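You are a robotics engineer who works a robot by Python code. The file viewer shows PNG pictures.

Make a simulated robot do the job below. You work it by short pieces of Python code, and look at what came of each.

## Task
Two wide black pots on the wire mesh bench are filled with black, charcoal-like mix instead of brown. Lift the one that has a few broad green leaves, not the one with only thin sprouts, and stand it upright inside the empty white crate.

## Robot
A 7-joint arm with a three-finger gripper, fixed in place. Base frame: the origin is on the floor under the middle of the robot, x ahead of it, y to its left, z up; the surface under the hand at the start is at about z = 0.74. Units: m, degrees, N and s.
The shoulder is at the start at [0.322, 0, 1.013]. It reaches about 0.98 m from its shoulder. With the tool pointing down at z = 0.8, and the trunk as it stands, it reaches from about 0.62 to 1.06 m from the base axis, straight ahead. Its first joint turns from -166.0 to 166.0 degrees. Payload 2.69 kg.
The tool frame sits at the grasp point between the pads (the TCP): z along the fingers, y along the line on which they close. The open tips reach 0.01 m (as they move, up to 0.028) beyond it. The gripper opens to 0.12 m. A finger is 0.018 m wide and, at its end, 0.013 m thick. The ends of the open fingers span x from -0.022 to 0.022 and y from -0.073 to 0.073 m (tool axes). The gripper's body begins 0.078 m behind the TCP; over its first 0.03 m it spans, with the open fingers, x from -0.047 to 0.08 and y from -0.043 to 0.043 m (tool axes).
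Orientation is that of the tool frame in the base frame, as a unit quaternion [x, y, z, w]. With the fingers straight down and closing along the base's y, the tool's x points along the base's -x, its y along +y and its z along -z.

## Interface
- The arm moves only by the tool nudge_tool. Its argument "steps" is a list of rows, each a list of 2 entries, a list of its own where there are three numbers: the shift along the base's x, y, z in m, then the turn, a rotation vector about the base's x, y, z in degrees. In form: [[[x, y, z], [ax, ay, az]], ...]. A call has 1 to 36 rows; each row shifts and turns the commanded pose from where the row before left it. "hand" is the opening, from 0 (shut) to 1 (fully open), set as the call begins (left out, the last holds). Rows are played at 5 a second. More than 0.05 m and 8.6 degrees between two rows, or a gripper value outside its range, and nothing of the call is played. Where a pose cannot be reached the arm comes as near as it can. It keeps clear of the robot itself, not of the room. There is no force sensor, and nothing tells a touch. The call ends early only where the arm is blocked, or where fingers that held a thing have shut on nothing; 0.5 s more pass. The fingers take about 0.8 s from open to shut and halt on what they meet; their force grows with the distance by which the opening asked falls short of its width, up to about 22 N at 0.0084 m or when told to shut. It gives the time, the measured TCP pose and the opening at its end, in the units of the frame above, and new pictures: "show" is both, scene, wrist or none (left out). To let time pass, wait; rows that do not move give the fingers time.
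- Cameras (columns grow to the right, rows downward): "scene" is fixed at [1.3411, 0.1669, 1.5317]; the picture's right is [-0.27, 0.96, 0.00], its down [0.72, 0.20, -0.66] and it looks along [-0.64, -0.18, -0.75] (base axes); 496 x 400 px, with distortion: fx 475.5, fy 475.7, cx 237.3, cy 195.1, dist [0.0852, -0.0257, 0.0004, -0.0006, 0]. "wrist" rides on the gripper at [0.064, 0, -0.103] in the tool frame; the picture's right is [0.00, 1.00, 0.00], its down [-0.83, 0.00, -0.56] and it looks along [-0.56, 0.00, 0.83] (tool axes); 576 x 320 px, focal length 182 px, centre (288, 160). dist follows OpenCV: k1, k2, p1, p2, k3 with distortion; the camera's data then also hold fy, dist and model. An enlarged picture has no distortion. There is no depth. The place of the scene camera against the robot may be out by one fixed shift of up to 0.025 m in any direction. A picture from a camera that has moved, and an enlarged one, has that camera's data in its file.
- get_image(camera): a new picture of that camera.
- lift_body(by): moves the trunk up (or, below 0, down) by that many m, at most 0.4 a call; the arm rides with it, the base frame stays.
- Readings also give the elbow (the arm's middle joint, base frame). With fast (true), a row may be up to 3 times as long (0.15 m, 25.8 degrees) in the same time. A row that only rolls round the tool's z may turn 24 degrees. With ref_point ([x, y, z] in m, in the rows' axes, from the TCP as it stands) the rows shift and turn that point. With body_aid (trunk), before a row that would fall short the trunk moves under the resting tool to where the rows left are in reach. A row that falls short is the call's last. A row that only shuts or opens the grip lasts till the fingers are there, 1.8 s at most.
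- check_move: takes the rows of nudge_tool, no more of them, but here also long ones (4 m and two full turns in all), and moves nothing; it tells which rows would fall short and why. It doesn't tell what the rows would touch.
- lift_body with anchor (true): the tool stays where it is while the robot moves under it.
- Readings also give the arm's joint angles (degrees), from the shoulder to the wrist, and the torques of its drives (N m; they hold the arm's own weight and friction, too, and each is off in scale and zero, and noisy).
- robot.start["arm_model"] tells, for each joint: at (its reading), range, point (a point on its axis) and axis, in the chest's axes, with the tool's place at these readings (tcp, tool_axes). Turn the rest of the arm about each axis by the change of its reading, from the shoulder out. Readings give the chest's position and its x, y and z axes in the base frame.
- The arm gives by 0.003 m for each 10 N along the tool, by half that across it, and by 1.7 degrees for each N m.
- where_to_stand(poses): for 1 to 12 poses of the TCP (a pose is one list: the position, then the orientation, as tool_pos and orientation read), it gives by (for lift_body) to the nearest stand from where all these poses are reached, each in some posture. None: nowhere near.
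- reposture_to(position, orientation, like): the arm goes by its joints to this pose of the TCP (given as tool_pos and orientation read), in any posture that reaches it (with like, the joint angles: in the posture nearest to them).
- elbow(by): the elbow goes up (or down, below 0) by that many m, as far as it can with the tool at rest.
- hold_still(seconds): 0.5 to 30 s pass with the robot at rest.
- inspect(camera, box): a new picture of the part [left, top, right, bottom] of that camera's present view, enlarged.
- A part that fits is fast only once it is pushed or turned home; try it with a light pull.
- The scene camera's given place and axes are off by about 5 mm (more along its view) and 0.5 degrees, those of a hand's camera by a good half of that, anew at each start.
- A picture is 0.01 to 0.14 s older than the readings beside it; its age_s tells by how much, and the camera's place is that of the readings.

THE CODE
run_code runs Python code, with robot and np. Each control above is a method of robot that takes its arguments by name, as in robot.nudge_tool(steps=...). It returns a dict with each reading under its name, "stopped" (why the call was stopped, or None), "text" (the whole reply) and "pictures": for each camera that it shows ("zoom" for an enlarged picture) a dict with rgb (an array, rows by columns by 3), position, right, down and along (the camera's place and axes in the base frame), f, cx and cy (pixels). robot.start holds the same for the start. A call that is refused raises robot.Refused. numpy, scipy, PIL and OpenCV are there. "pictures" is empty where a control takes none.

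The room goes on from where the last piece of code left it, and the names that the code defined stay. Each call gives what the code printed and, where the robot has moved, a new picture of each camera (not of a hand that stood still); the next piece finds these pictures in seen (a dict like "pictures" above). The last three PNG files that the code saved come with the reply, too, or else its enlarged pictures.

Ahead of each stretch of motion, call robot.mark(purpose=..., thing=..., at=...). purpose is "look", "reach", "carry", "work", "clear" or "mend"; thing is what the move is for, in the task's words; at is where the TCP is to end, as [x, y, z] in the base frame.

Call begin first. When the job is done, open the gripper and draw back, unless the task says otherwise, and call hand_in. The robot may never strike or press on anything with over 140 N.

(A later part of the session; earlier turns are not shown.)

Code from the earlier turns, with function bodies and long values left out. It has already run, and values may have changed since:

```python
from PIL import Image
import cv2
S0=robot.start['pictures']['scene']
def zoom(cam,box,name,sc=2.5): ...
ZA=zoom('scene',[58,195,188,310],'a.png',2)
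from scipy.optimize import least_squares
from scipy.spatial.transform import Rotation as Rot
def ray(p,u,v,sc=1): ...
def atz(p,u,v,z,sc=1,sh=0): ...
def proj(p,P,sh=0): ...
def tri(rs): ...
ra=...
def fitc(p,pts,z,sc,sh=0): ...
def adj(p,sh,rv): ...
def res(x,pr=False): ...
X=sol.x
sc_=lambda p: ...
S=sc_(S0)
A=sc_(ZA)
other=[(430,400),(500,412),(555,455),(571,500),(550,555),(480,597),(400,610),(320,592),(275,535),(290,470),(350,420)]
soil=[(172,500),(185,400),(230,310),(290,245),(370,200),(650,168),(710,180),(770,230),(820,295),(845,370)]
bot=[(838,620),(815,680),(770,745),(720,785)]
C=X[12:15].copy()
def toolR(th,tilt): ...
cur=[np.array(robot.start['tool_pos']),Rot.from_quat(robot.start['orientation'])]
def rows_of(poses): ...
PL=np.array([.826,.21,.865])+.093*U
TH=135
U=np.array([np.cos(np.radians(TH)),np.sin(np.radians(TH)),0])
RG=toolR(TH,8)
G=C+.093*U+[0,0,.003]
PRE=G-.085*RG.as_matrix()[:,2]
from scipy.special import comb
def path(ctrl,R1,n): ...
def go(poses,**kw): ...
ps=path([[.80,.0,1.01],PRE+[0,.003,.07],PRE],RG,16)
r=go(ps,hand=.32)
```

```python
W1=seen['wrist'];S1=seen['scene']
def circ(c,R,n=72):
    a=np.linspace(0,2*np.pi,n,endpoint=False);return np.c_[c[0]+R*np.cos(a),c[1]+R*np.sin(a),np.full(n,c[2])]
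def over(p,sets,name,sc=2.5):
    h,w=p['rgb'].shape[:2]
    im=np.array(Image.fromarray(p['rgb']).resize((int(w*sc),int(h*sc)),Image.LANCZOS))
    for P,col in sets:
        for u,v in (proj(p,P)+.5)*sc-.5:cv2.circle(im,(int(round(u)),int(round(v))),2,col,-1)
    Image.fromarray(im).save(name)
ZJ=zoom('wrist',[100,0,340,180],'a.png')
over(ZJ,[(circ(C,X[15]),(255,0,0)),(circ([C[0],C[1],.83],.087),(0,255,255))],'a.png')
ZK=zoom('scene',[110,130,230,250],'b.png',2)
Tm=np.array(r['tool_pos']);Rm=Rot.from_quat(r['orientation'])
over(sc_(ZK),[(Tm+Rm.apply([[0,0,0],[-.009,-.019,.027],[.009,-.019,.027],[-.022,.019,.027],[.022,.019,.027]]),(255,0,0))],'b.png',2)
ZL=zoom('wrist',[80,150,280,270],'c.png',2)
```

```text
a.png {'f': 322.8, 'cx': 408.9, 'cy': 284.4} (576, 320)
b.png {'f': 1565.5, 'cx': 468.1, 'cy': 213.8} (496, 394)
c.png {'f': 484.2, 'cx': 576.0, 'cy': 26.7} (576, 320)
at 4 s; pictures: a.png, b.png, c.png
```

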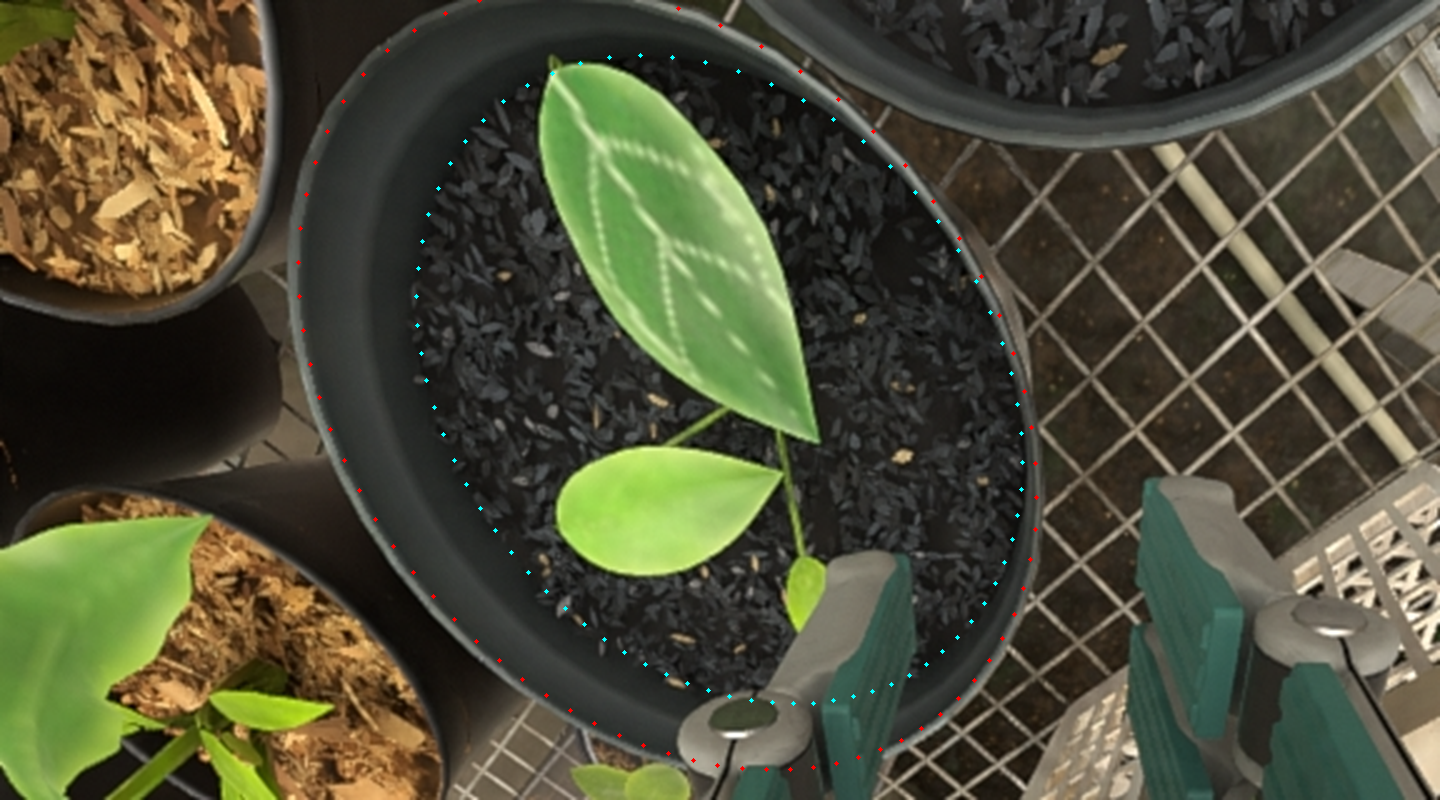

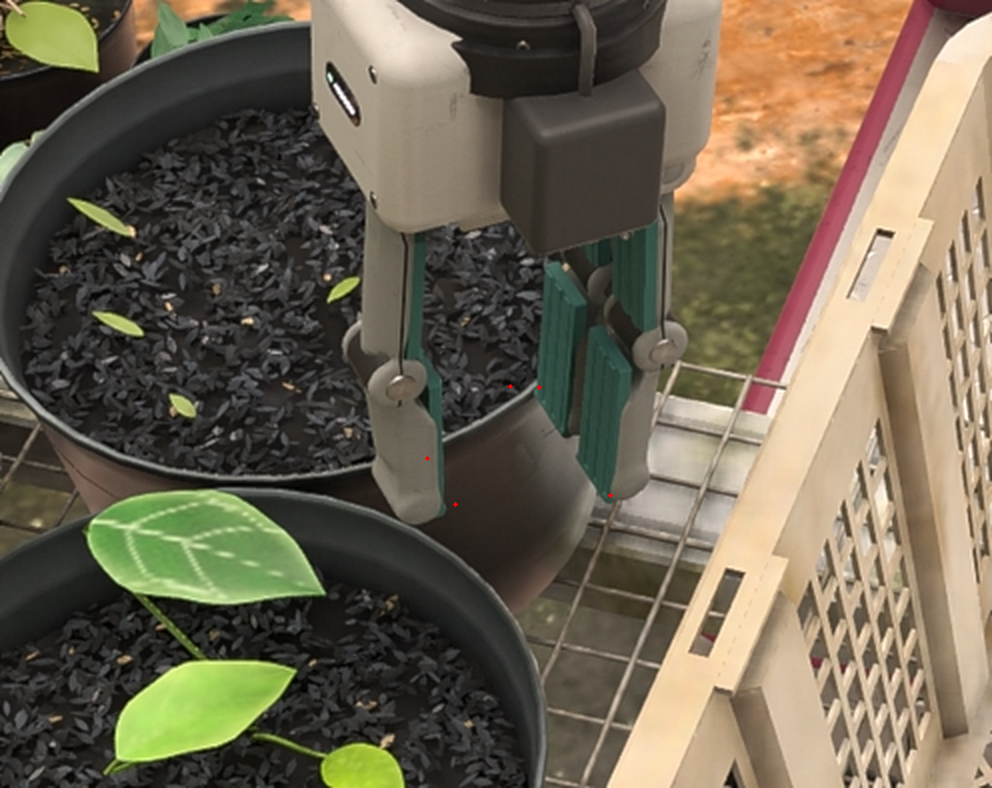

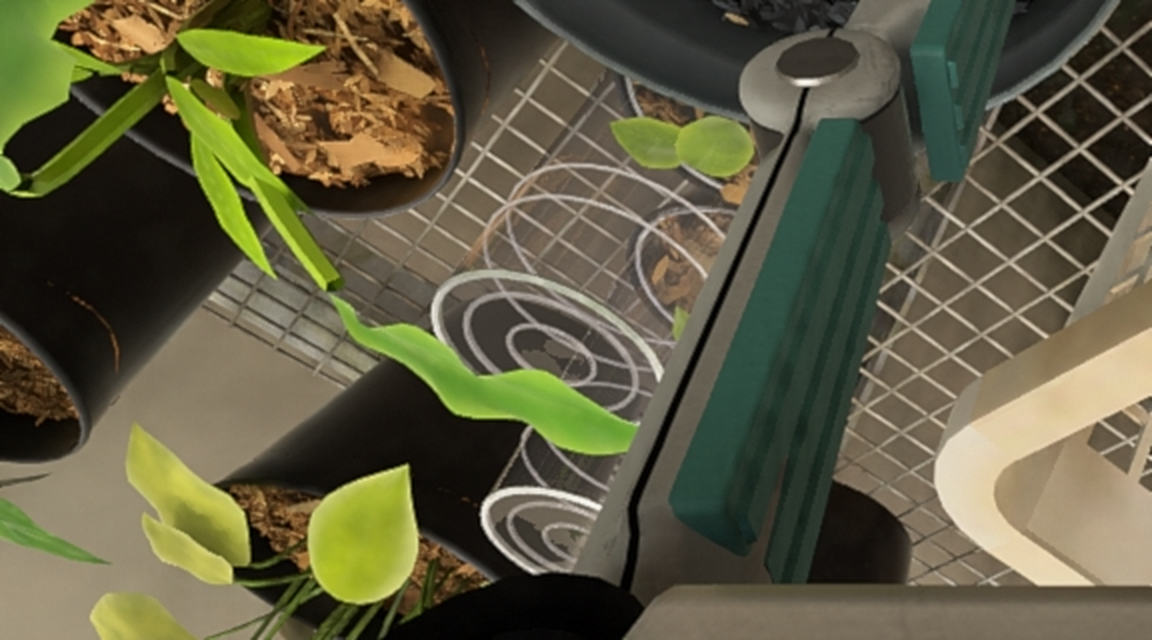

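```python
print('long leaf base',tri([ray(A,232,652,2),ray(ZL,333,290,2)]))
print('cup top',tri([ray(A,440,718,2),ray(ZL,552,352,2)]))
print('other leaf tip',tri([ray(A,215,240,2),ray(ZJ,210,517,2.5)]))
print('narrow leaf tip',tri([ray(A,212,509,2),ray(ZL,275,276,2)]))
print('own tip',tri([ray(A,635,176,2),ray(ZJ,819,442,2.5)]))
print('own tip2',tri([ray(A,605,256,2),ray(ZJ,782,473,2.5)]))
print('chip',tri([ray(A,680,292,2),ray(ZJ,903,457,2.5)]))
print('chip',tri([ray(A,435,409,2),ray(ZJ,657,400,2.5)]))
print('chip',tri([ray(A,705,185,2),ray(ZJ,903,457,2.5)]))
print('chip',tri([ray(A,425,244,2),ray(ZJ,657,400,2.5)]))
print('chip',tri([ray(A,660,580,2),ray(ZJ,683,638,2.5)]))
print('chip',tri([ray(A,682,461,2),ray(ZJ,683,638,2.5)]))
print('chip',tri([ray(A,773,511,2),ray(ZJ,675,683,2.5)]))
K=sc_(ZK)
for a,b in[((440,515),(912,640)),((540,395),(1148,482))]:
    P,e=tri([ray(K,*a,2),ray(ZJ,*b,2.5)]);print(Rm.inv().apply(P-Tm),e)
# finger tip from wrist cam: plane tool x=+0.009 / +0.022
for uv,x in[((905,556),.009),((1150,480),.022)]:
    o,d=ray(ZJ,*uv,2.5);o=Rm.inv().apply(o-Tm);d=Rm.inv().apply(d);print(o+d*(x-o[0])/d[0])
rj=[(440,12),(360,70),(310,160),(292,270),(305,380),(350,490),(420,595),(500,668),(600,732),(930,728),(990,660),(1028,580),(1039,490),(1028,390),(990,280),(930,185),(850,105),(770,48),(700,12)]
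for z in(.853,.857,.861):print(z,fitc(ZJ,rj,z,2.5),fitc(A,ra,z,2))
```

```text
long leaf base (array([ 1.0527, -0.1609,  0.9262]), [np.float64(7.670630823057646e-05), np.float64(7.670630823061134e-05)])
cup top (array([ 1.0499, -0.1163,  0.9143]), [np.float64(1.8081488487630505e-05), np.float64(1.8081488487620595e-05)])
other leaf tip (array([ 0.9534, -0.2171,  0.9258]), [np.float64(0.00036199551283493684), np.float64(0.00036199551283514094)])
narrow leaf tip (array([ 1.0297, -0.1703,  0.9417]), [np.float64(0.0028410513716005813), np.float64(0.00284105137160061)])
own tip (array([ 0.8774, -0.1493,  0.8794]), [np.float64(0.000305042775639269), np.float64(0.00030504277563930387)])
own tip2 (array([ 0.8958, -0.1519,  0.8678]), [np.float64(0.00017745919499962721), np.float64(0.0001774591949995038)])
chip (array([ 0.8835, -0.137 ,  0.8414]), [np.float64(0.003203187206862863), np.float64(0.003203187206862816)])
chip (array([ 0.9282, -0.1927,  0.8285]), [np.float64(0.00027616556682329174), np.float64(0.0002761655668233883)])
chip (array([ 0.8696, -0.1345,  0.871 ]), [np.float64(0.00022332429150618505), np.float64(0.00022332429150630556)])
chip (array([ 0.906 , -0.1892,  0.8697]), [np.float64(0.007454804779345619), np.float64(0.007454804779345721)])
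chip (array([ 0.9698, -0.1287,  0.843 ]), [np.float64(0.017310130737153817), np.float64(0.01731013073715377)])
chip (array([ 0.9491, -0.1277,  0.8662]), [np.float64(0.017203858743865694), np.float64(0.017203858743865628)])
chip (array([ 0.9586, -0.1111,  0.8678]), [np.float64(0.027787327989940613), np.float64(0.02778732798994069)])
[-0.0088 -0.0223  0.0301] [np.float64(0.0005894384983781894), np.float64(0.0005894384983781867)]
[0.0213 0.0192 0.0294] [np.float64(0.00021088939875423023), np.float64(0.00021088939875409885)]
[ 0.009  -0.0213  0.0269]
[0.022  0.0195 0.0281]
0.853 (array([ 0.9288, -0.1729,  0.0983]), np.float64(0.0005736043169910378)) (array([ 0.922 , -0.1742,  0.095 ]), np.float64(0.00041734603512068335))
0.857 (array([ 0.926 , -0.1722,  0.0963]), np.float64(0.0005618561486962845)) (array([ 0.9244, -0.1723,  0.0944]), np.float64(0.000414927169805957))
0.861 (array([ 0.9232, -0.1714,  0.0943]), np.float64(0.0005501079804015412)) (array([ 0.9268, -0.1704,  0.0939]), np.float64(0.0004125083044912286))
at 4 s; pictures: none, as the robot has not moved
```

```python
C=np.array([.925,-.172,.858])
cur[0]=cur[0]+np.array([-.0018,-.001,.0022])   # the start reading was a little off
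G=np.array([*(C+.0935*U)[:2],.8585])
r=go(path([G],RG,8))
tq0=np.array(r['joint torques'])
ZM=zoom('wrist',[190,60,390,200],'a.png',2)
ZN=zoom('scene',[110,160,230,270],'b.png',2)
```

```text
time_s: 6.3
tool_pos: [0.8598, -0.1047, 0.8573]
orientation: [-0.381, 0.922, -0.066, 0.028]
width: 0.0384
joint angles: [8.7, 33.9, -0.6, 102.3, -7.1, 37.2, -48.7]
joint torques: [-0.4, -18.7, -1.74, -7.72, -0.22, -0.18, -0.12]
elbow: [0.5689, -0.0375, 1.3178]
joints allow a turn about the tool's z of: [280.0, -160.0]
trunk travel left (down, up): [-0.309, 0.276]
chest position: [0.3226, 0.0005, 1.0116]
chest axes: [[1.0, 0.0, -0.0012], [0.0, 1.0, 0.0], [0.0012, 0.0, 1.0]]
a.png {'f': 415.0, 'cx': 283.4, 'cy': 228.6} (576, 320)
b.png {'f': 1707.0, 'cx': 488.0, 'cy': 125.9} (496, 394)
at 6 s; pictures: scene, wrist, a.png, b.png
```

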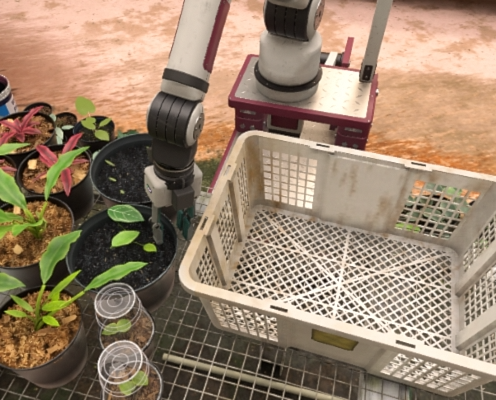

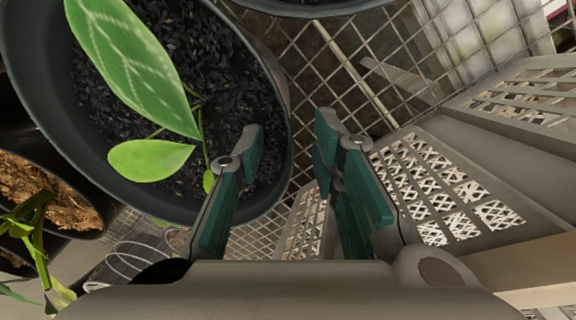

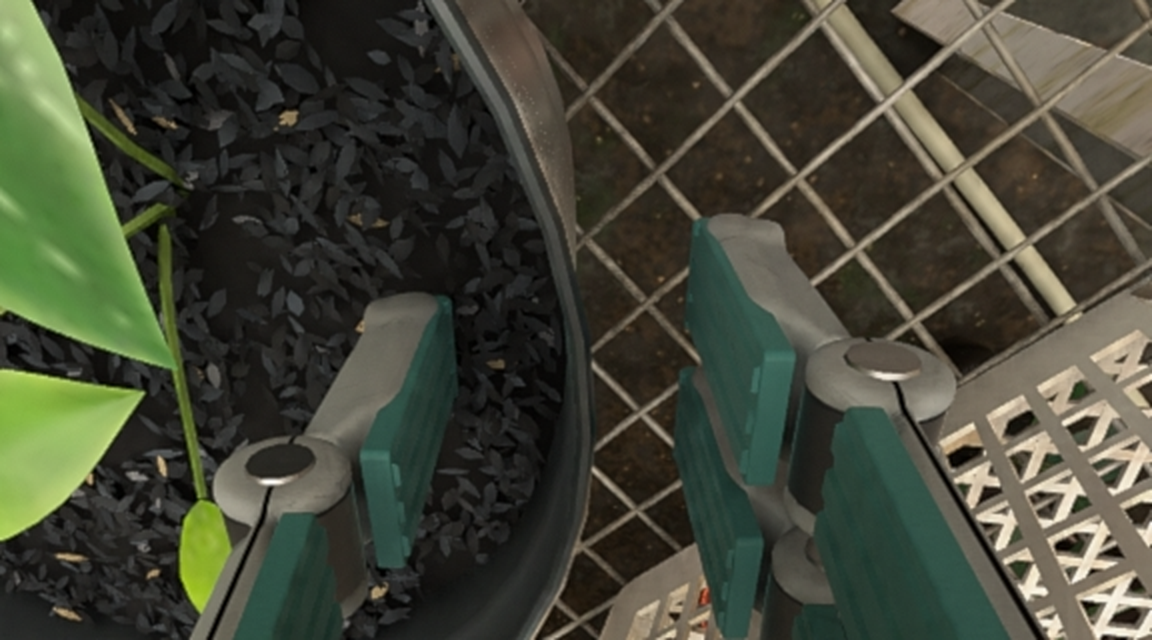

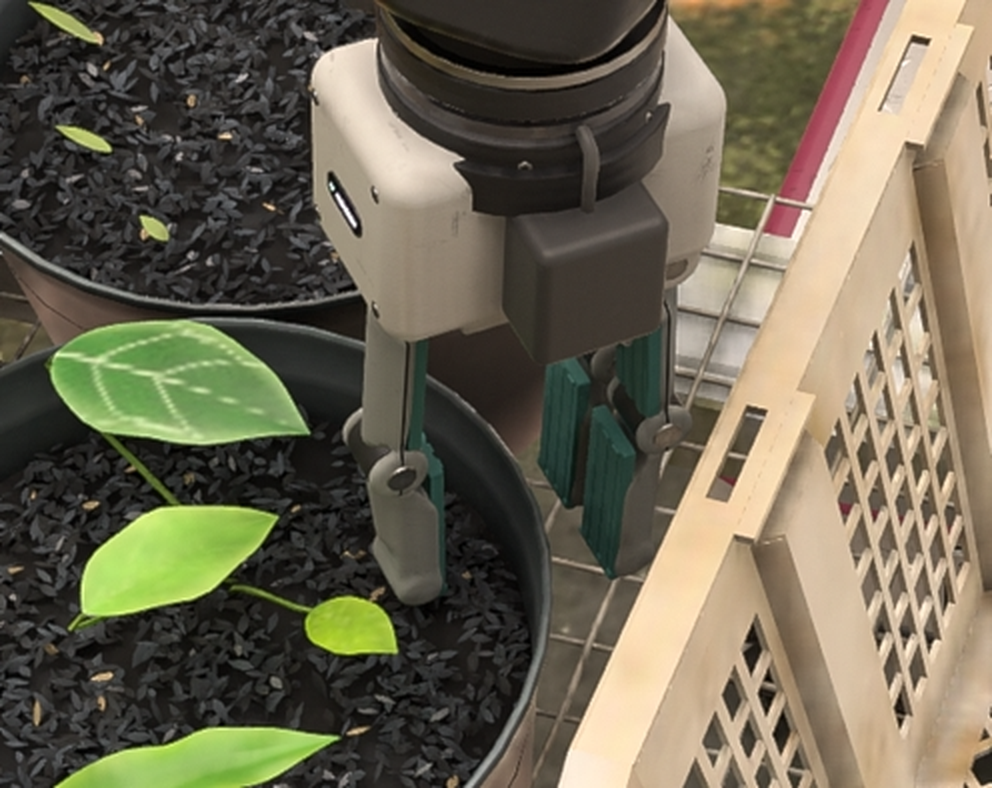

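```python
r=go([tuple(cur)],hand=0)
ZO=zoom('wrist',[190,60,390,200],'a.png',2)
ZP=zoom('scene',[50,170,210,330],'b.png',2)
```

```text
time_s: 7.0
tool_pos: [0.8597, -0.1049, 0.8578]
orientation: [-0.381, 0.922, -0.065, 0.029]
width: 0.0049
joint angles: [8.6, 33.9, -0.7, 102.3, -7.1, 37.3, -48.6]
joint torques: [0.16, -17.64, -1.26, -7.3, -0.25, -0.05, -0.19]
elbow: [0.5654, -0.0403, 1.3197]
joints allow a turn about the tool's z of: [280.0, -160.0]
trunk travel left (down, up): [-0.309, 0.276]
chest position: [0.3225, 0.0005, 1.0116]
chest axes: [[1.0, 0.0, -0.0012], [0.0, 1.0, 0.0], [0.0012, 0.0, 1.0]]
a.png {'f': 415.0, 'cx': 283.4, 'cy': 228.6} (576, 320)
b.png {'f': 1179.4, 'cx': 510.8, 'cy': 62.1} (496, 394)
at 7 s; pictures: scene, wrist, a.png, b.png
```

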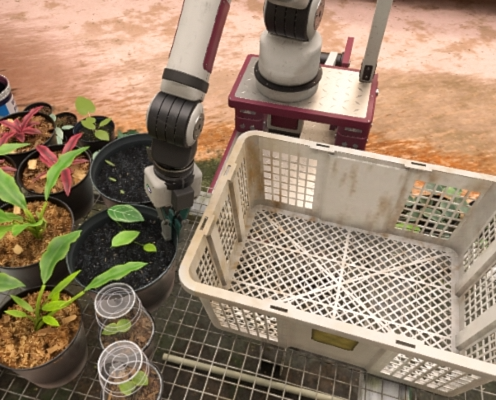

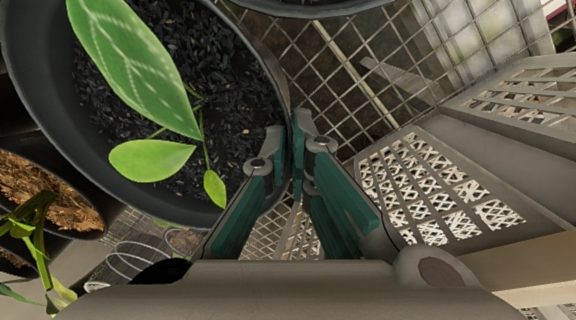

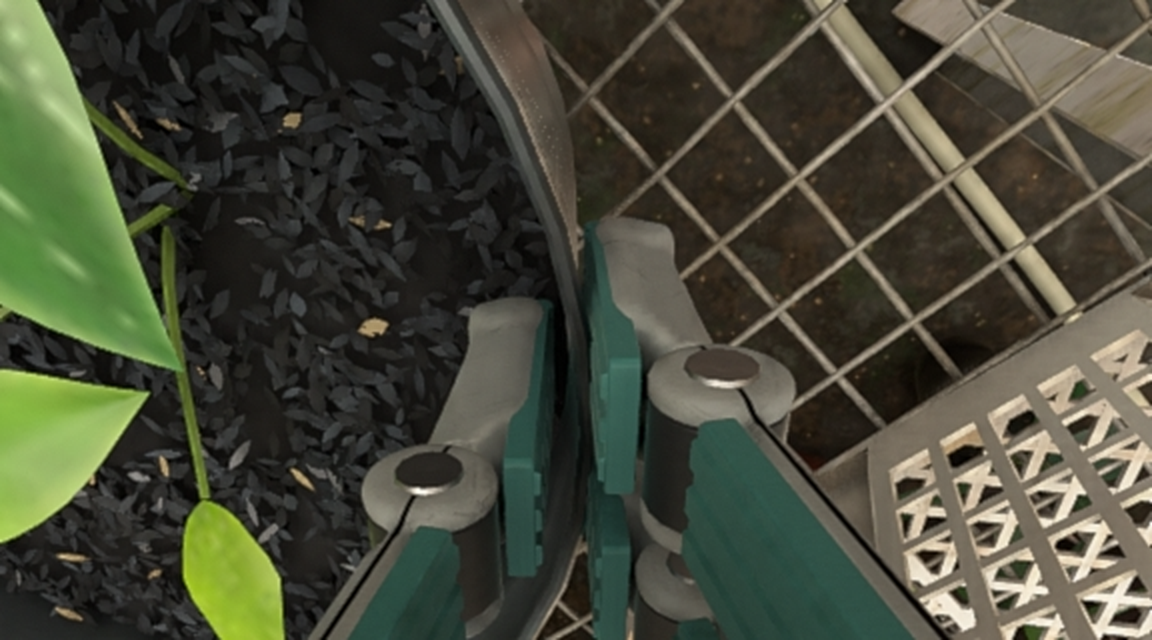

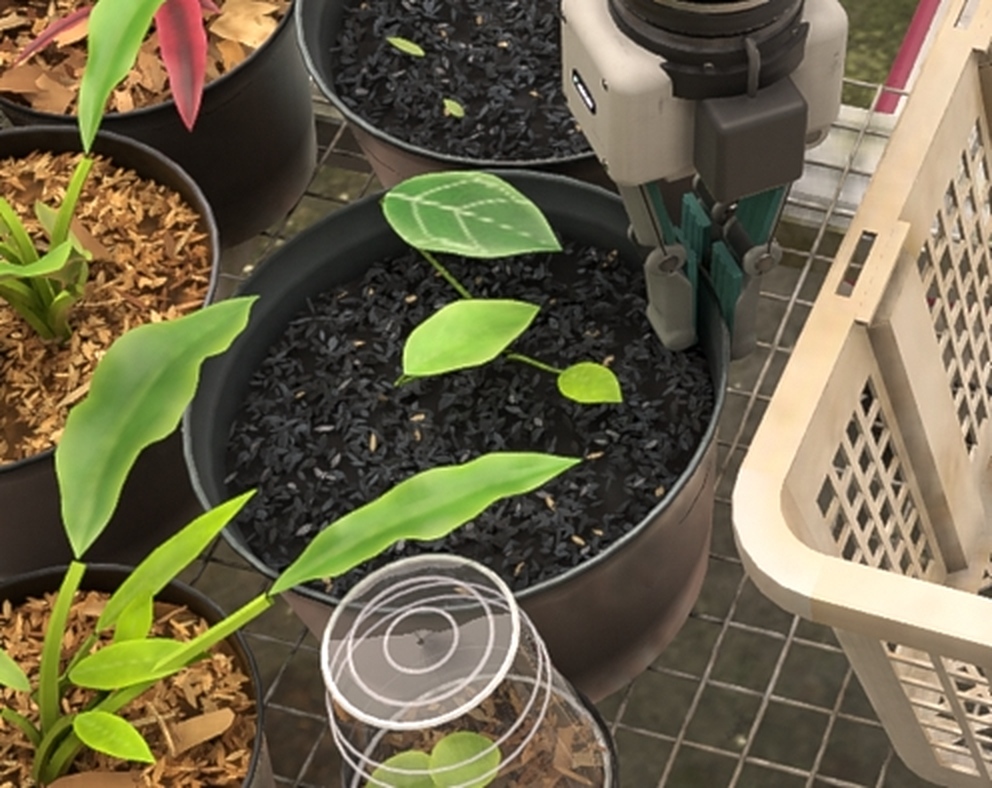

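```python
WG=seen['wrist'];rG=r
PL=np.array([.826,.21,.865])+.0935*U
robot.mark(purpose='carry',thing='black pot with broad green leaves',at=PL.tolist())
r=go(path([G+[0,0,.02],G+[-.005,.012,.048]],RG,7))
ZQ=zoom('wrist',[190,60,390,200],'a.png',2)
ZR=zoom('scene',[50,170,210,330],'b.png',2)
```

```text
time_s: 8.9
tool_pos: [0.8535, -0.0922, 0.906]
orientation: [-0.381, 0.922, -0.062, 0.026]
width: 0.0052
joint angles: [7.9, 28.9, 0.0, 101.5, -6.7, 43.5, -48.3]
joint torques: [-0.14, -20.61, -1.29, -10.06, -0.55, -0.73, -0.11]
elbow: [0.5421, -0.0318, 1.3392]
joints allow a turn about the tool's z of: [270.0, -170.0]
trunk travel left (down, up): [-0.309, 0.276]
chest position: [0.3228, 0.0005, 1.0115]
chest axes: [[1.0, 0.0, -0.0014], [0.0, 1.0, 0.0], [0.0014, 0.0, 1.0]]
a.png {'f': 415.0, 'cx': 283.4, 'cy': 228.6} (576, 320)
b.png {'f': 1179.4, 'cx': 510.8, 'cy': 62.1} (496, 394)
at 9 s; pictures: scene, wrist, a.png, b.png
```

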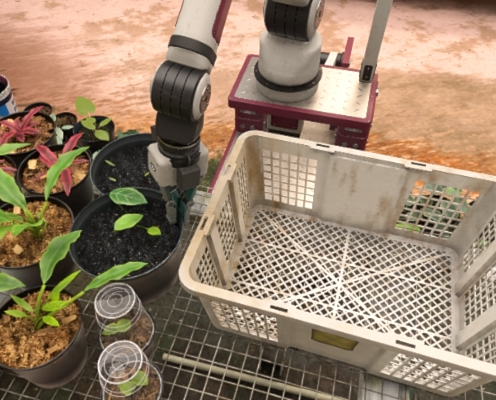

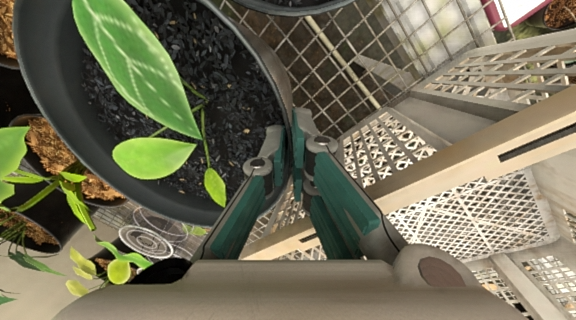

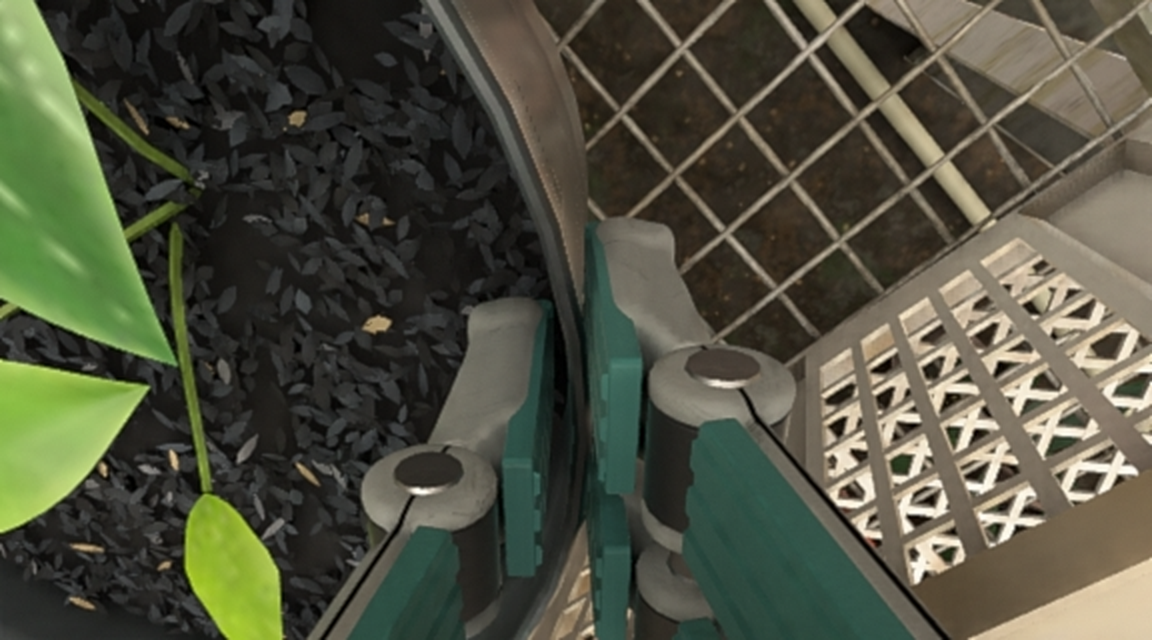

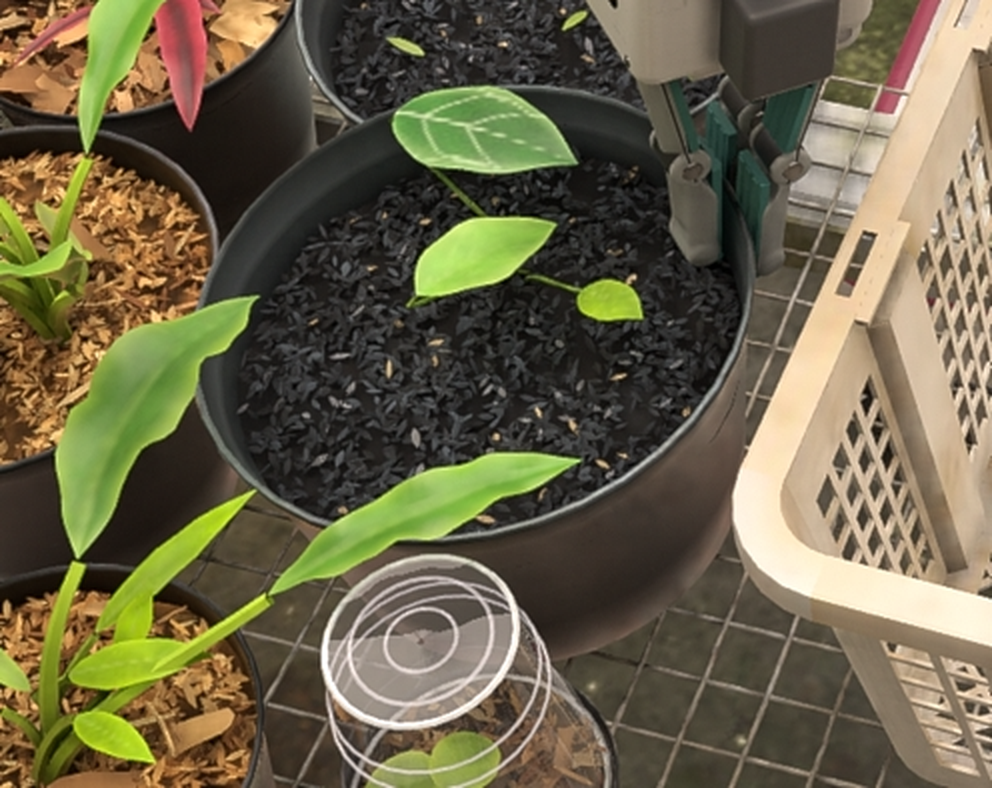

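```python
rr=[(520,87),(590,92),(640,108),(750,250),(752,300),(735,365),(700,425),(640,478),(570,515),(490,537),(320,522),(260,490),(220,445),(198,390),(205,285),(235,225),(290,168),(350,128)]
Rr=sc_(ZR)
def potfit(obs,x0,extra=None):
    def f(x):
        n=Rot.from_rotvec([x[3],x[4],0]).apply([0,0,1.]);out=[]
        for p,pts,sc in obs:
            for u,v in pts:
                o,d=ray(p,u,v,sc);P=o+d*((x[:3]-o)@n)/(d@n);out.append(np.linalg.norm(P-x[:3])-.0945)
        if extra is not None:out.append((extra-x[:3])@n)
        return np.array(out)
    s=least_squares(f,x0);return s.x[:3],np.degrees(s.x[3:]),s.fun.std()
print(potfit([(A,ra,2)],[*C,0,0],G))
print(potfit([(Rr,rr,2)],[.92,-.16,.9,0,0],cur[0]))
from scipy.interpolate import CubicSpline
def spl(way,R1,n):
    P=np.array([cur[0]]+list(way));s=np.r_[0,np.cumsum(np.linalg.norm(np.diff(P,axis=0),axis=1))];cs=CubicSpline(s/s[-1],P,bc_type='natural')
    rv=(R1*cur[1].inv()).as_rotvec()
    return [(cs(t),Rot.from_rotvec(rv*t)*cur[1]) for t in .5-.5*np.cos(np.pi*np.arange(1,n+1)/n)]
way=[G+[-.013,.019,.08],G+[-.028,.022,.135],G+[-.04,.033,.20],[.805,-.01,1.10],[.785,.12,1.105],[.771,.235,1.07],[PL[0]+.003,PL[1]-.004,.98],[PL[0],PL[1],.90]]
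for p,_ in spl(way,toolR(TH,11),30):
    c=p-.0935*U;zb=p[2]-.128
    rad=lambda z:.076+.019*np.clip((z-zb)/.122,0,1)
    print(p,'crate y gap %.3f bottom over rim %.3f'%(-.039-c[1]-rad(.919),zb-.919),'other %.3f %.3f'%(np.hypot(c[0]-.734,c[1]+.2206)-.099-rad(.857),zb-.857))
```

```text
(array([ 0.9251, -0.1718,  0.8582]), array([ 0.1022, -0.1632]), np.float64(0.0004378270253264236))
(array([ 0.9207, -0.1582,  0.9036]), array([0.3317, 1.9958]), np.float64(0.0005637935455558484))
[ 0.8535 -0.0935  0.9082] crate y gap 0.026 bottom over rim -0.139 other 0.008 -0.077
[ 0.8522 -0.0922  0.9134] crate y gap 0.024 bottom over rim -0.134 other 0.008 -0.072
[ 0.8501 -0.0901  0.922 ] crate y gap 0.022 bottom over rim -0.125 other 0.008 -0.063
[ 0.8471 -0.0877  0.9338] crate y gap 0.021 bottom over rim -0.113 other 0.008 -0.051
[ 0.843  -0.0856  0.9487] crate y gap 0.021 bottom over rim -0.098 other 0.008 -0.036
[ 0.8379 -0.0843  0.9667] crate y gap 0.023 bottom over rim -0.080 other 0.006 -0.018
[ 0.8322 -0.0839  0.9881] crate y gap 0.026 bottom over rim -0.059 other 0.004 0.003
[ 0.8269 -0.0835  1.0131] crate y gap 0.029 bottom over rim -0.034 other -0.001 0.028
[ 0.8223 -0.0801  1.04  ] crate y gap 0.030 bottom over rim -0.007 other -0.004 0.055
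[ 0.8175 -0.0684  1.0651] crate y gap 0.020 bottom over rim 0.018 other -0.002 0.080
[ 0.8118 -0.0453  1.0849] crate y gap -0.004 bottom over rim 0.038 other 0.006 0.100
[ 0.8058 -0.0146  1.0986] crate y gap -0.034 bottom over rim 0.052 other 0.021 0.114
[0.8    0.0182 1.1063] crate y gap -0.067 bottom over rim 0.059 other 0.042 0.121
[0.7946 0.0516 1.1089] crate y gap -0.100 bottom over rim 0.062 other 0.067 0.124
[0.7895 0.0858 1.1079] crate y gap -0.135 bottom over rim 0.061 other 0.094 0.123
[0.7848 0.1212 1.1049] crate y gap -0.170 bottom over rim 0.058 other 0.124 0.120
[0.7805 0.1573 1.1008] crate y gap -0.206 bottom over rim 0.054 other 0.157 0.116
[0.7766 0.1914 1.0936] crate y gap -0.240 bottom over rim 0.047 other 0.188 0.109
[0.773  0.2205 1.0811] crate y gap -0.269 bottom over rim 0.034 other 0.214 0.096
[0.7698 0.2424 1.0619] crate y gap -0.291 bottom over rim 0.015 other 0.235 0.077
[0.7671 0.257  1.0372] crate y gap -0.307 bottom over rim -0.010 other 0.248 0.052
[0.7649 0.2661 1.0107] crate y gap -0.321 bottom over rim -0.036 other 0.257 0.026
[0.7632 0.2713 0.9854] crate y gap -0.330 bottom over rim -0.062 other 0.261 0.000
[0.762  0.2741 0.963 ] crate y gap -0.336 bottom over rim -0.084 other 0.260 -0.022
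[0.7613 0.2753 0.944 ] crate y gap -0.340 bottom over rim -0.103 other 0.258 -0.041
[0.7607 0.2759 0.9283] crate y gap -0.343 bottom over rim -0.119 other 0.256 -0.057
[0.7603 0.276  0.916 ] crate y gap -0.344 bottom over rim -0.131 other 0.255 -0.069
[0.7601 0.2761 0.9071] crate y gap -0.344 bottom over rim -0.140 other 0.253 -0.078
[0.7599 0.2761 0.9018] crate y gap -0.344 bottom over rim -0.145 other 0.252 -0.083
[0.7599 0.2761 0.9   ] crate y gap -0.344 bottom over rim -0.147 other 0.252 -0.085
at 9 s; pictures: none, as the robot has not moved
```

```python
way=[G+[-.008,.019,.08],G+[-.013,.023,.135],G+[-.026,.033,.20],[.815,-.01,1.10],[.79,.12,1.105],[.772,.235,1.07],[PL[0]+.003,PL[1]-.004,.98],[PL[0],PL[1],.895]]
r=go(spl(way,toolR(TH,10.5),32))
ZS=zoom('scene',[260,170,430,340],'a.png',2)
ZT=zoom('wrist',[190,60,390,200],'b.png',2)
W2=robot.get_image(camera='wrist')['pictures']['wrist']
Image.fromarray(W2['rgb']).resize((1728,960),Image.LANCZOS).save('c.png')
```

```text
time_s: 15.9
tool_pos: [0.7603, 0.277, 0.8919]
orientation: [-0.383, 0.919, -0.082, 0.037]
width: 0.0052
joint angles: [-28.3, 29.9, 11.3, 103.4, -21.6, 47.6, 7.6]
joint torques: [0.55, -19.75, -0.4, -9.42, -1.04, 0.02, -0.09]
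elbow: [0.5198, 0.1155, 1.3343]
joints allow a turn about the tool's z of: [230.0, -210.0]
trunk travel left (down, up): [-0.309, 0.276]
chest position: [0.3227, 0.0013, 1.0115]
chest axes: [[1.0, 0.0, -0.0013], [0.0, 1.0, -0.0008], [0.0013, 0.0008, 1.0]]
a.png {'f': 1110.6, 'cx': -0.7, 'cy': 58.5} (496, 394)
b.png {'f': 415.0, 'cx': 283.4, 'cy': 228.6} (576, 320)
at 16 s; pictures: scene, wrist, a.png, b.png, c.png
```

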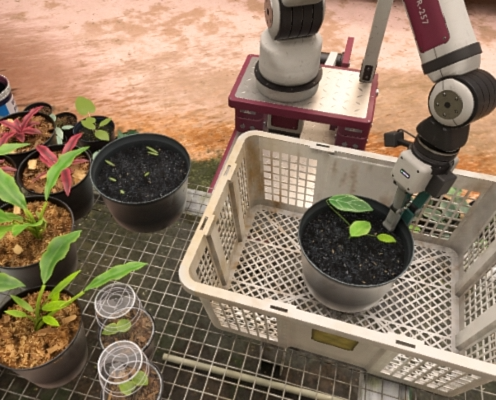

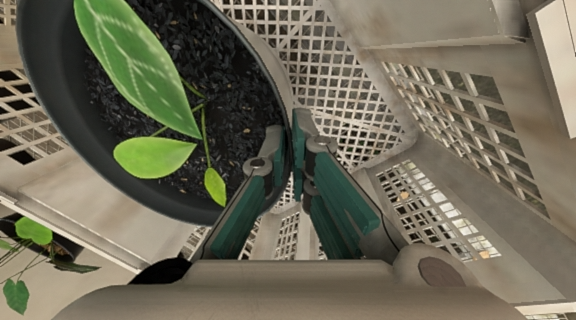

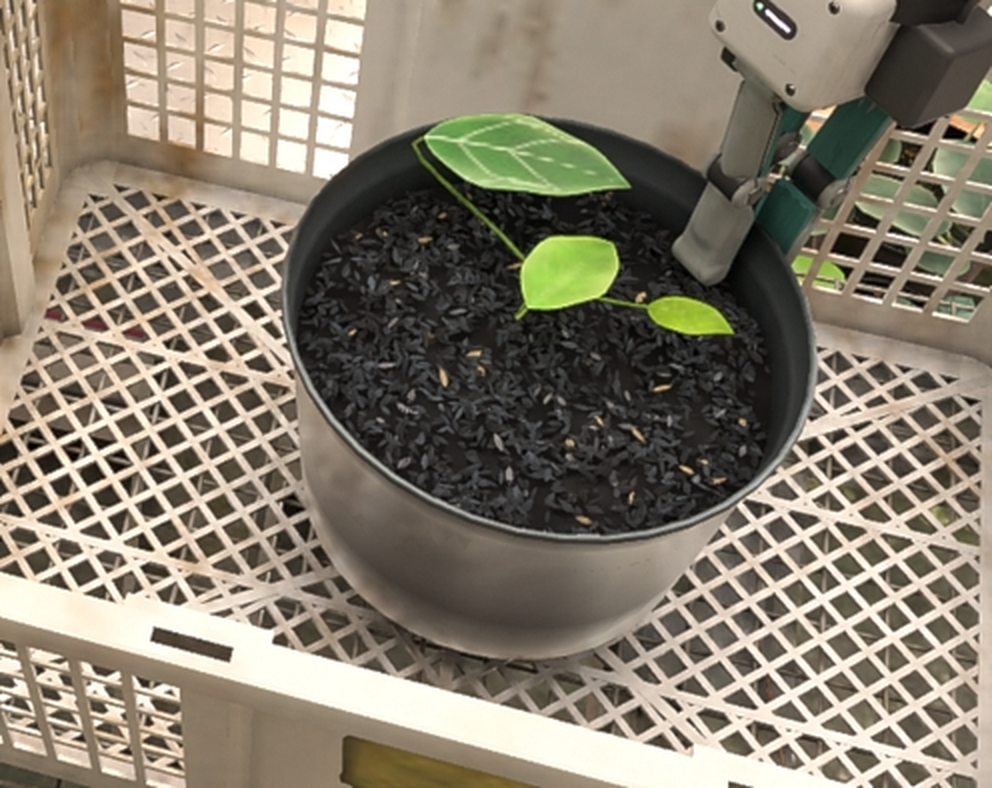

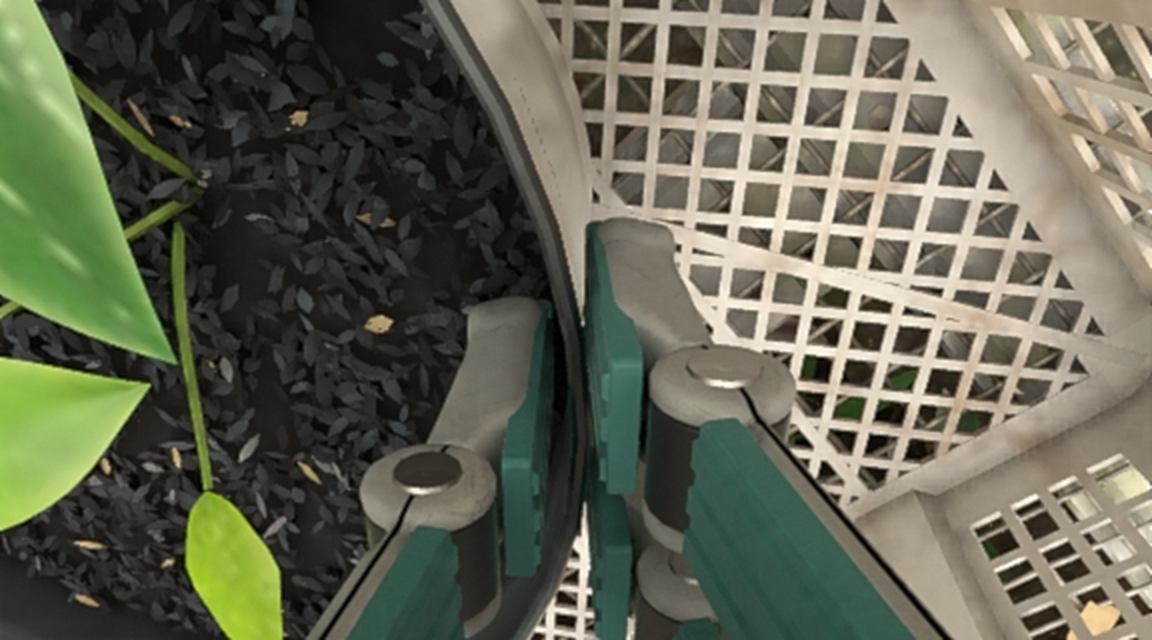

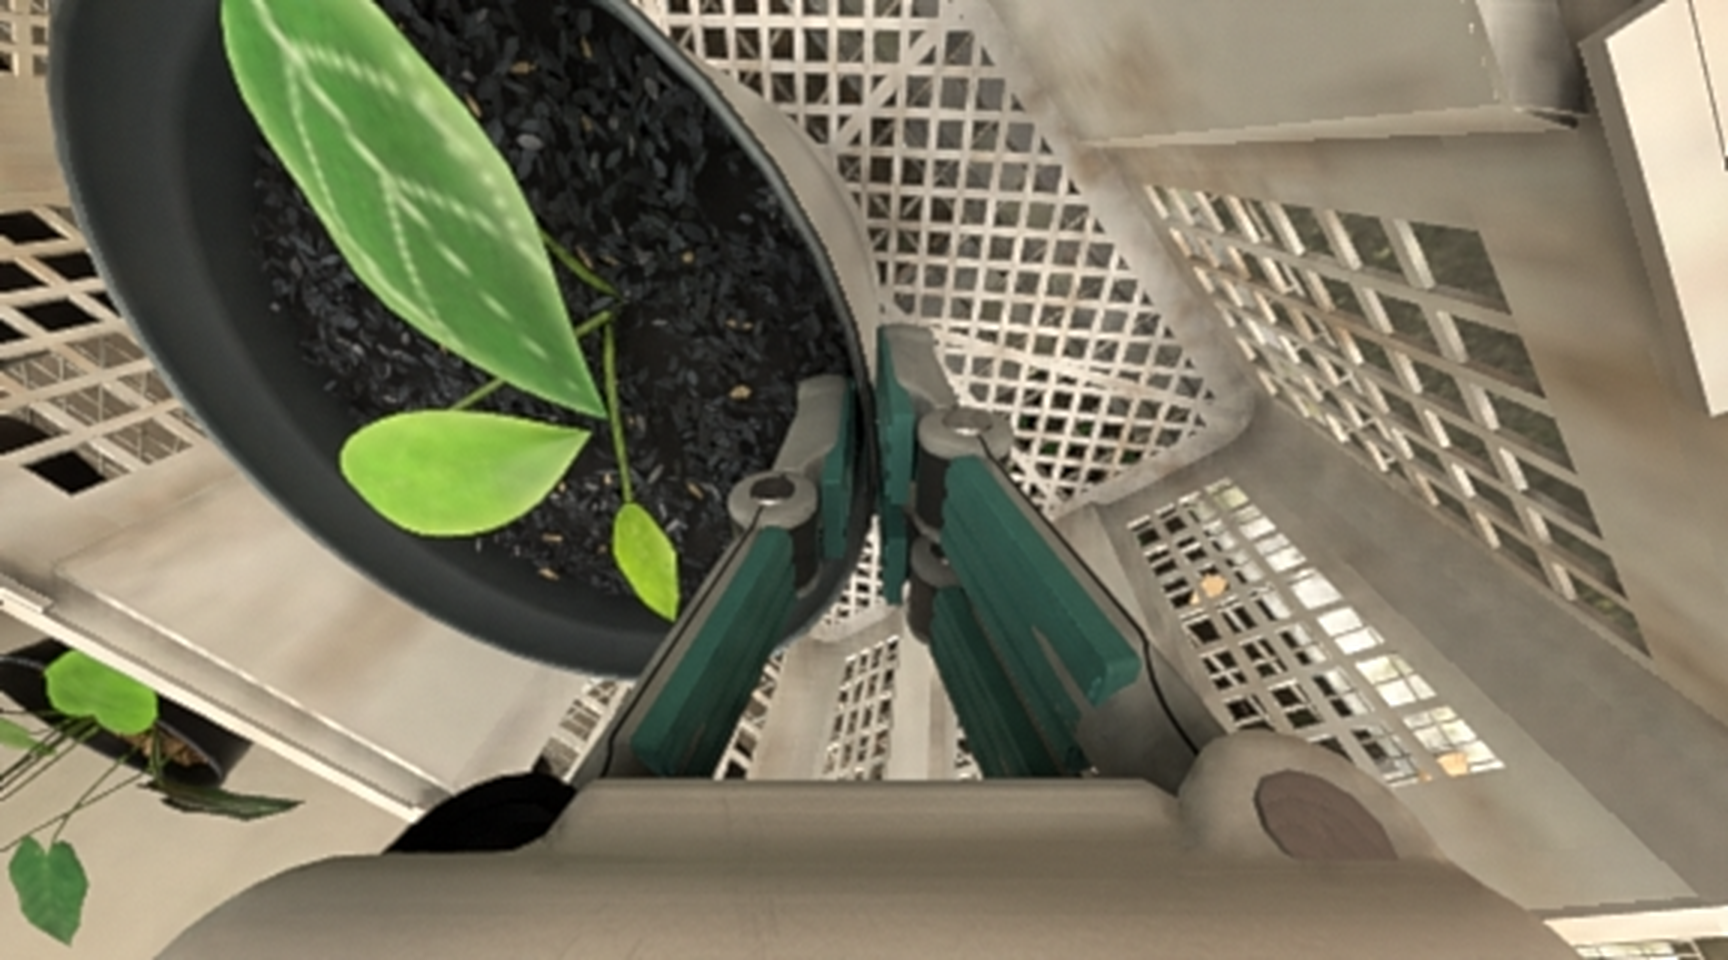

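```python
Ss=sc_(ZS)
rs=[(420,127),(360,157),(310,205),(286,265),(290,340),(325,415),(390,478),(470,518),(560,537),(650,535),(730,505),(785,450),(812,380),(808,305),(690,168),(630,137),(570,121)]
c,t,e=potfit([(Ss,rs,2)],[.826,.21,.89,0,0],np.array(r['tool_pos'])+[0,0,.001]);print(c,t,e)
n=Rot.from_rotvec([*np.radians(t),0]).apply([0,0,1.])
bt=[(330,562),(380,612),(440,645),(510,658),(580,652),(630,630)]
for h in(.10,.11,.12,.13):
    b=c-h*n;print(h,b,np.array([np.linalg.norm(atz(Ss,*uv,b[2],2)-b) for uv in bt]))
for z in(.73,.735,.74,.745):
    P=np.array([atz(A,*uv,z,2) for uv in bot]);print(z,np.hypot(P[:,0]-C[0],P[:,1]-C[1]))
print('floor corner',tri([ray(Ss,988,388,2),ray(ZT,1120,355,2)]))
print('window corner',tri([ray(Ss,963,320,2),ray(W2,1265,385,3)]))
```

```text
[0.8251 0.2121 0.8925] [ 0.349  -0.0286] 0.00041350270202295295
0.1 [0.8252 0.2127 0.7925] [0.0848 0.0861 0.0869 0.0856 0.0844 0.0825]
0.11 [0.8252 0.2128 0.7825] [0.0805 0.0808 0.0812 0.0801 0.0799 0.0793]
0.12 [0.8252 0.2128 0.7725] [0.0764 0.0755 0.0755 0.0747 0.0756 0.0763]
0.13 [0.8252 0.2129 0.7625] [0.0726 0.0703 0.0698 0.0694 0.0715 0.0738]
0.73 [0.0746 0.0731 0.0725 0.0714]
0.735 [0.0756 0.0748 0.0748 0.074 ]
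0.74 [0.0766 0.0765 0.0772 0.0767]
0.745 [0.0778 0.0783 0.0796 0.0793]
floor corner (array([0.6921, 0.4174, 0.7348]), [np.float64(5.3227288542645733e-05), np.float64(5.322728854266491e-05)])
window corner (array([0.6759, 0.3998, 0.7568]), [np.float64(0.00045607225387209595), np.float64(0.00045607225387210223)])
at 16 s; pictures: none, as the robot has not moved
```

```python
r=go(path([cur[0]+[0,0,-.033]],cur[1],7))
ZU=zoom('scene',[260,170,430,340],'a.png',2)
ZV=zoom('wrist',[190,60,390,200],'b.png',2)
```

```text
time_s: 18.0
tool_pos: [0.7593, 0.2763, 0.8614]
orientation: [-0.381, 0.92, -0.085, 0.036]
width: 0.0052
joint angles: [-29.4, 32.9, 10.1, 104.4, -23.3, 44.1, 9.9]
joint torques: [0.69, -18.48, -1.57, -8.07, -0.82, 0.09, -0.16]
elbow: [0.5317, 0.1255, 1.3226]
joints allow a turn about the tool's z of: [230.0, -210.0]
trunk travel left (down, up): [-0.309, 0.276]
chest position: [0.3226, 0.0013, 1.0115]
chest axes: [[1.0, 0.0, -0.0013], [0.0, 1.0, -0.0008], [0.0013, 0.0008, 1.0]]
a.png {'f': 1110.6, 'cx': -0.7, 'cy': 58.5} (496, 394)
b.png {'f': 415.0, 'cx': 283.4, 'cy': 228.6} (576, 320)
at 18 s; pictures: scene, wrist, a.png, b.png
```

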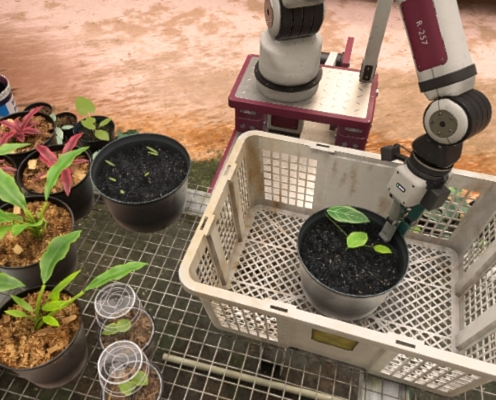

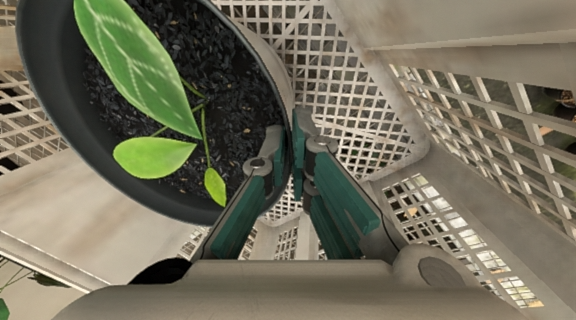

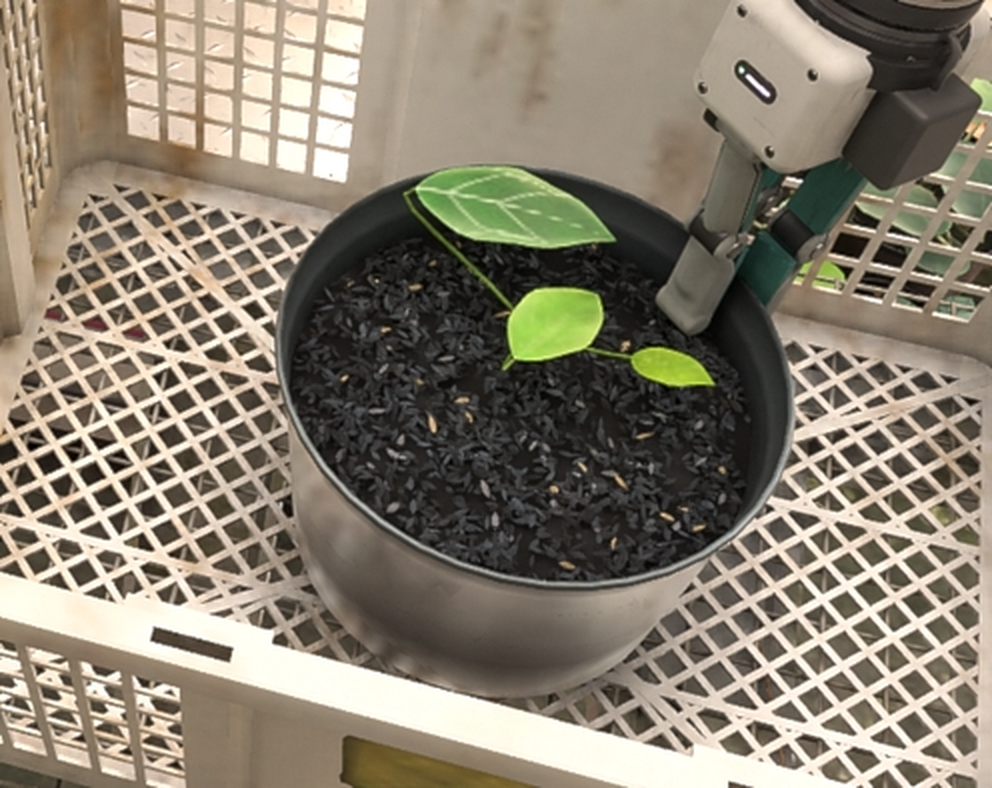

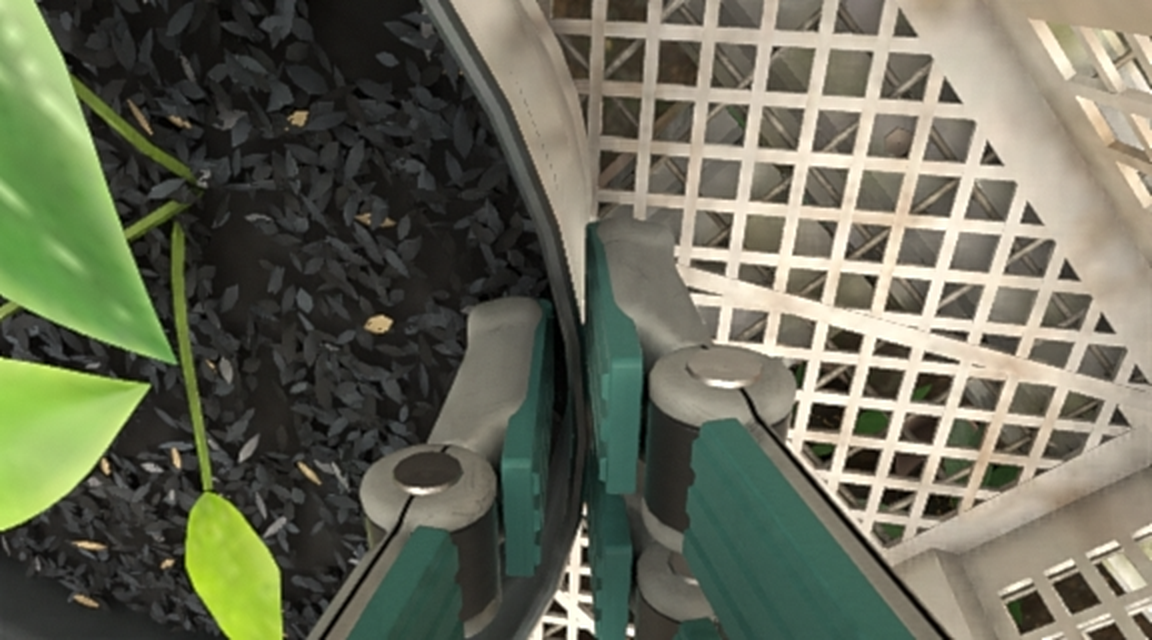

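```python
Su=sc_(ZU)
for a,b,z in[((631,187),(615,240),.914),((733,333),(714,384),.885),((443,376),(433,424),.863),((583,520),(567,566),.863),((792,91),(769,153),.985)]:
    P=atz(Ss,*a,z,2);o,d=ray(Su,*b,2);Q,e=tri([(P,np.array([0,0,1.])),(o,d)]);print(Q-P,e[0])
am=robot.start['arm_model']
def jac(q):
    pts=np.array(am['point']);ax=np.array(am['axis']);t=np.array(am['tcp'])
    for i in range(7):
        R=Rot.from_rotvec(ax[i]*np.radians(q[i]-am['at'][i]));p=pts[i].copy()
        pts[i+1:]=p+R.apply(pts[i+1:]-p) if i<6 else pts[i+1:];ax[i+1:]=R.apply(ax[i+1:]) if i<6 else ax[i+1:];t=p+R.apply(t-p)
    return np.array([np.cross(ax[i],t-.0935*U-pts[i])[2] for i in range(7)])
print(jac(r['joint angles']))
```

```text
[ 0.      0.0002 -0.0311] 0.0002475302845417771
[ 0.0001  0.0003 -0.032 ] 0.00035789565574040837
[ 0.      0.0004 -0.0315] 0.0003984572504064231
[ 0.      0.0002 -0.0316] 0.00015655862903032764
[ 0.      0.0002 -0.032 ] 0.00022464496728745703
[-0.0001 -0.5419 -0.0348 -0.2822 -0.0941  0.0226 -0.0002]
at 18 s; pictures: none, as the robot has not moved
```

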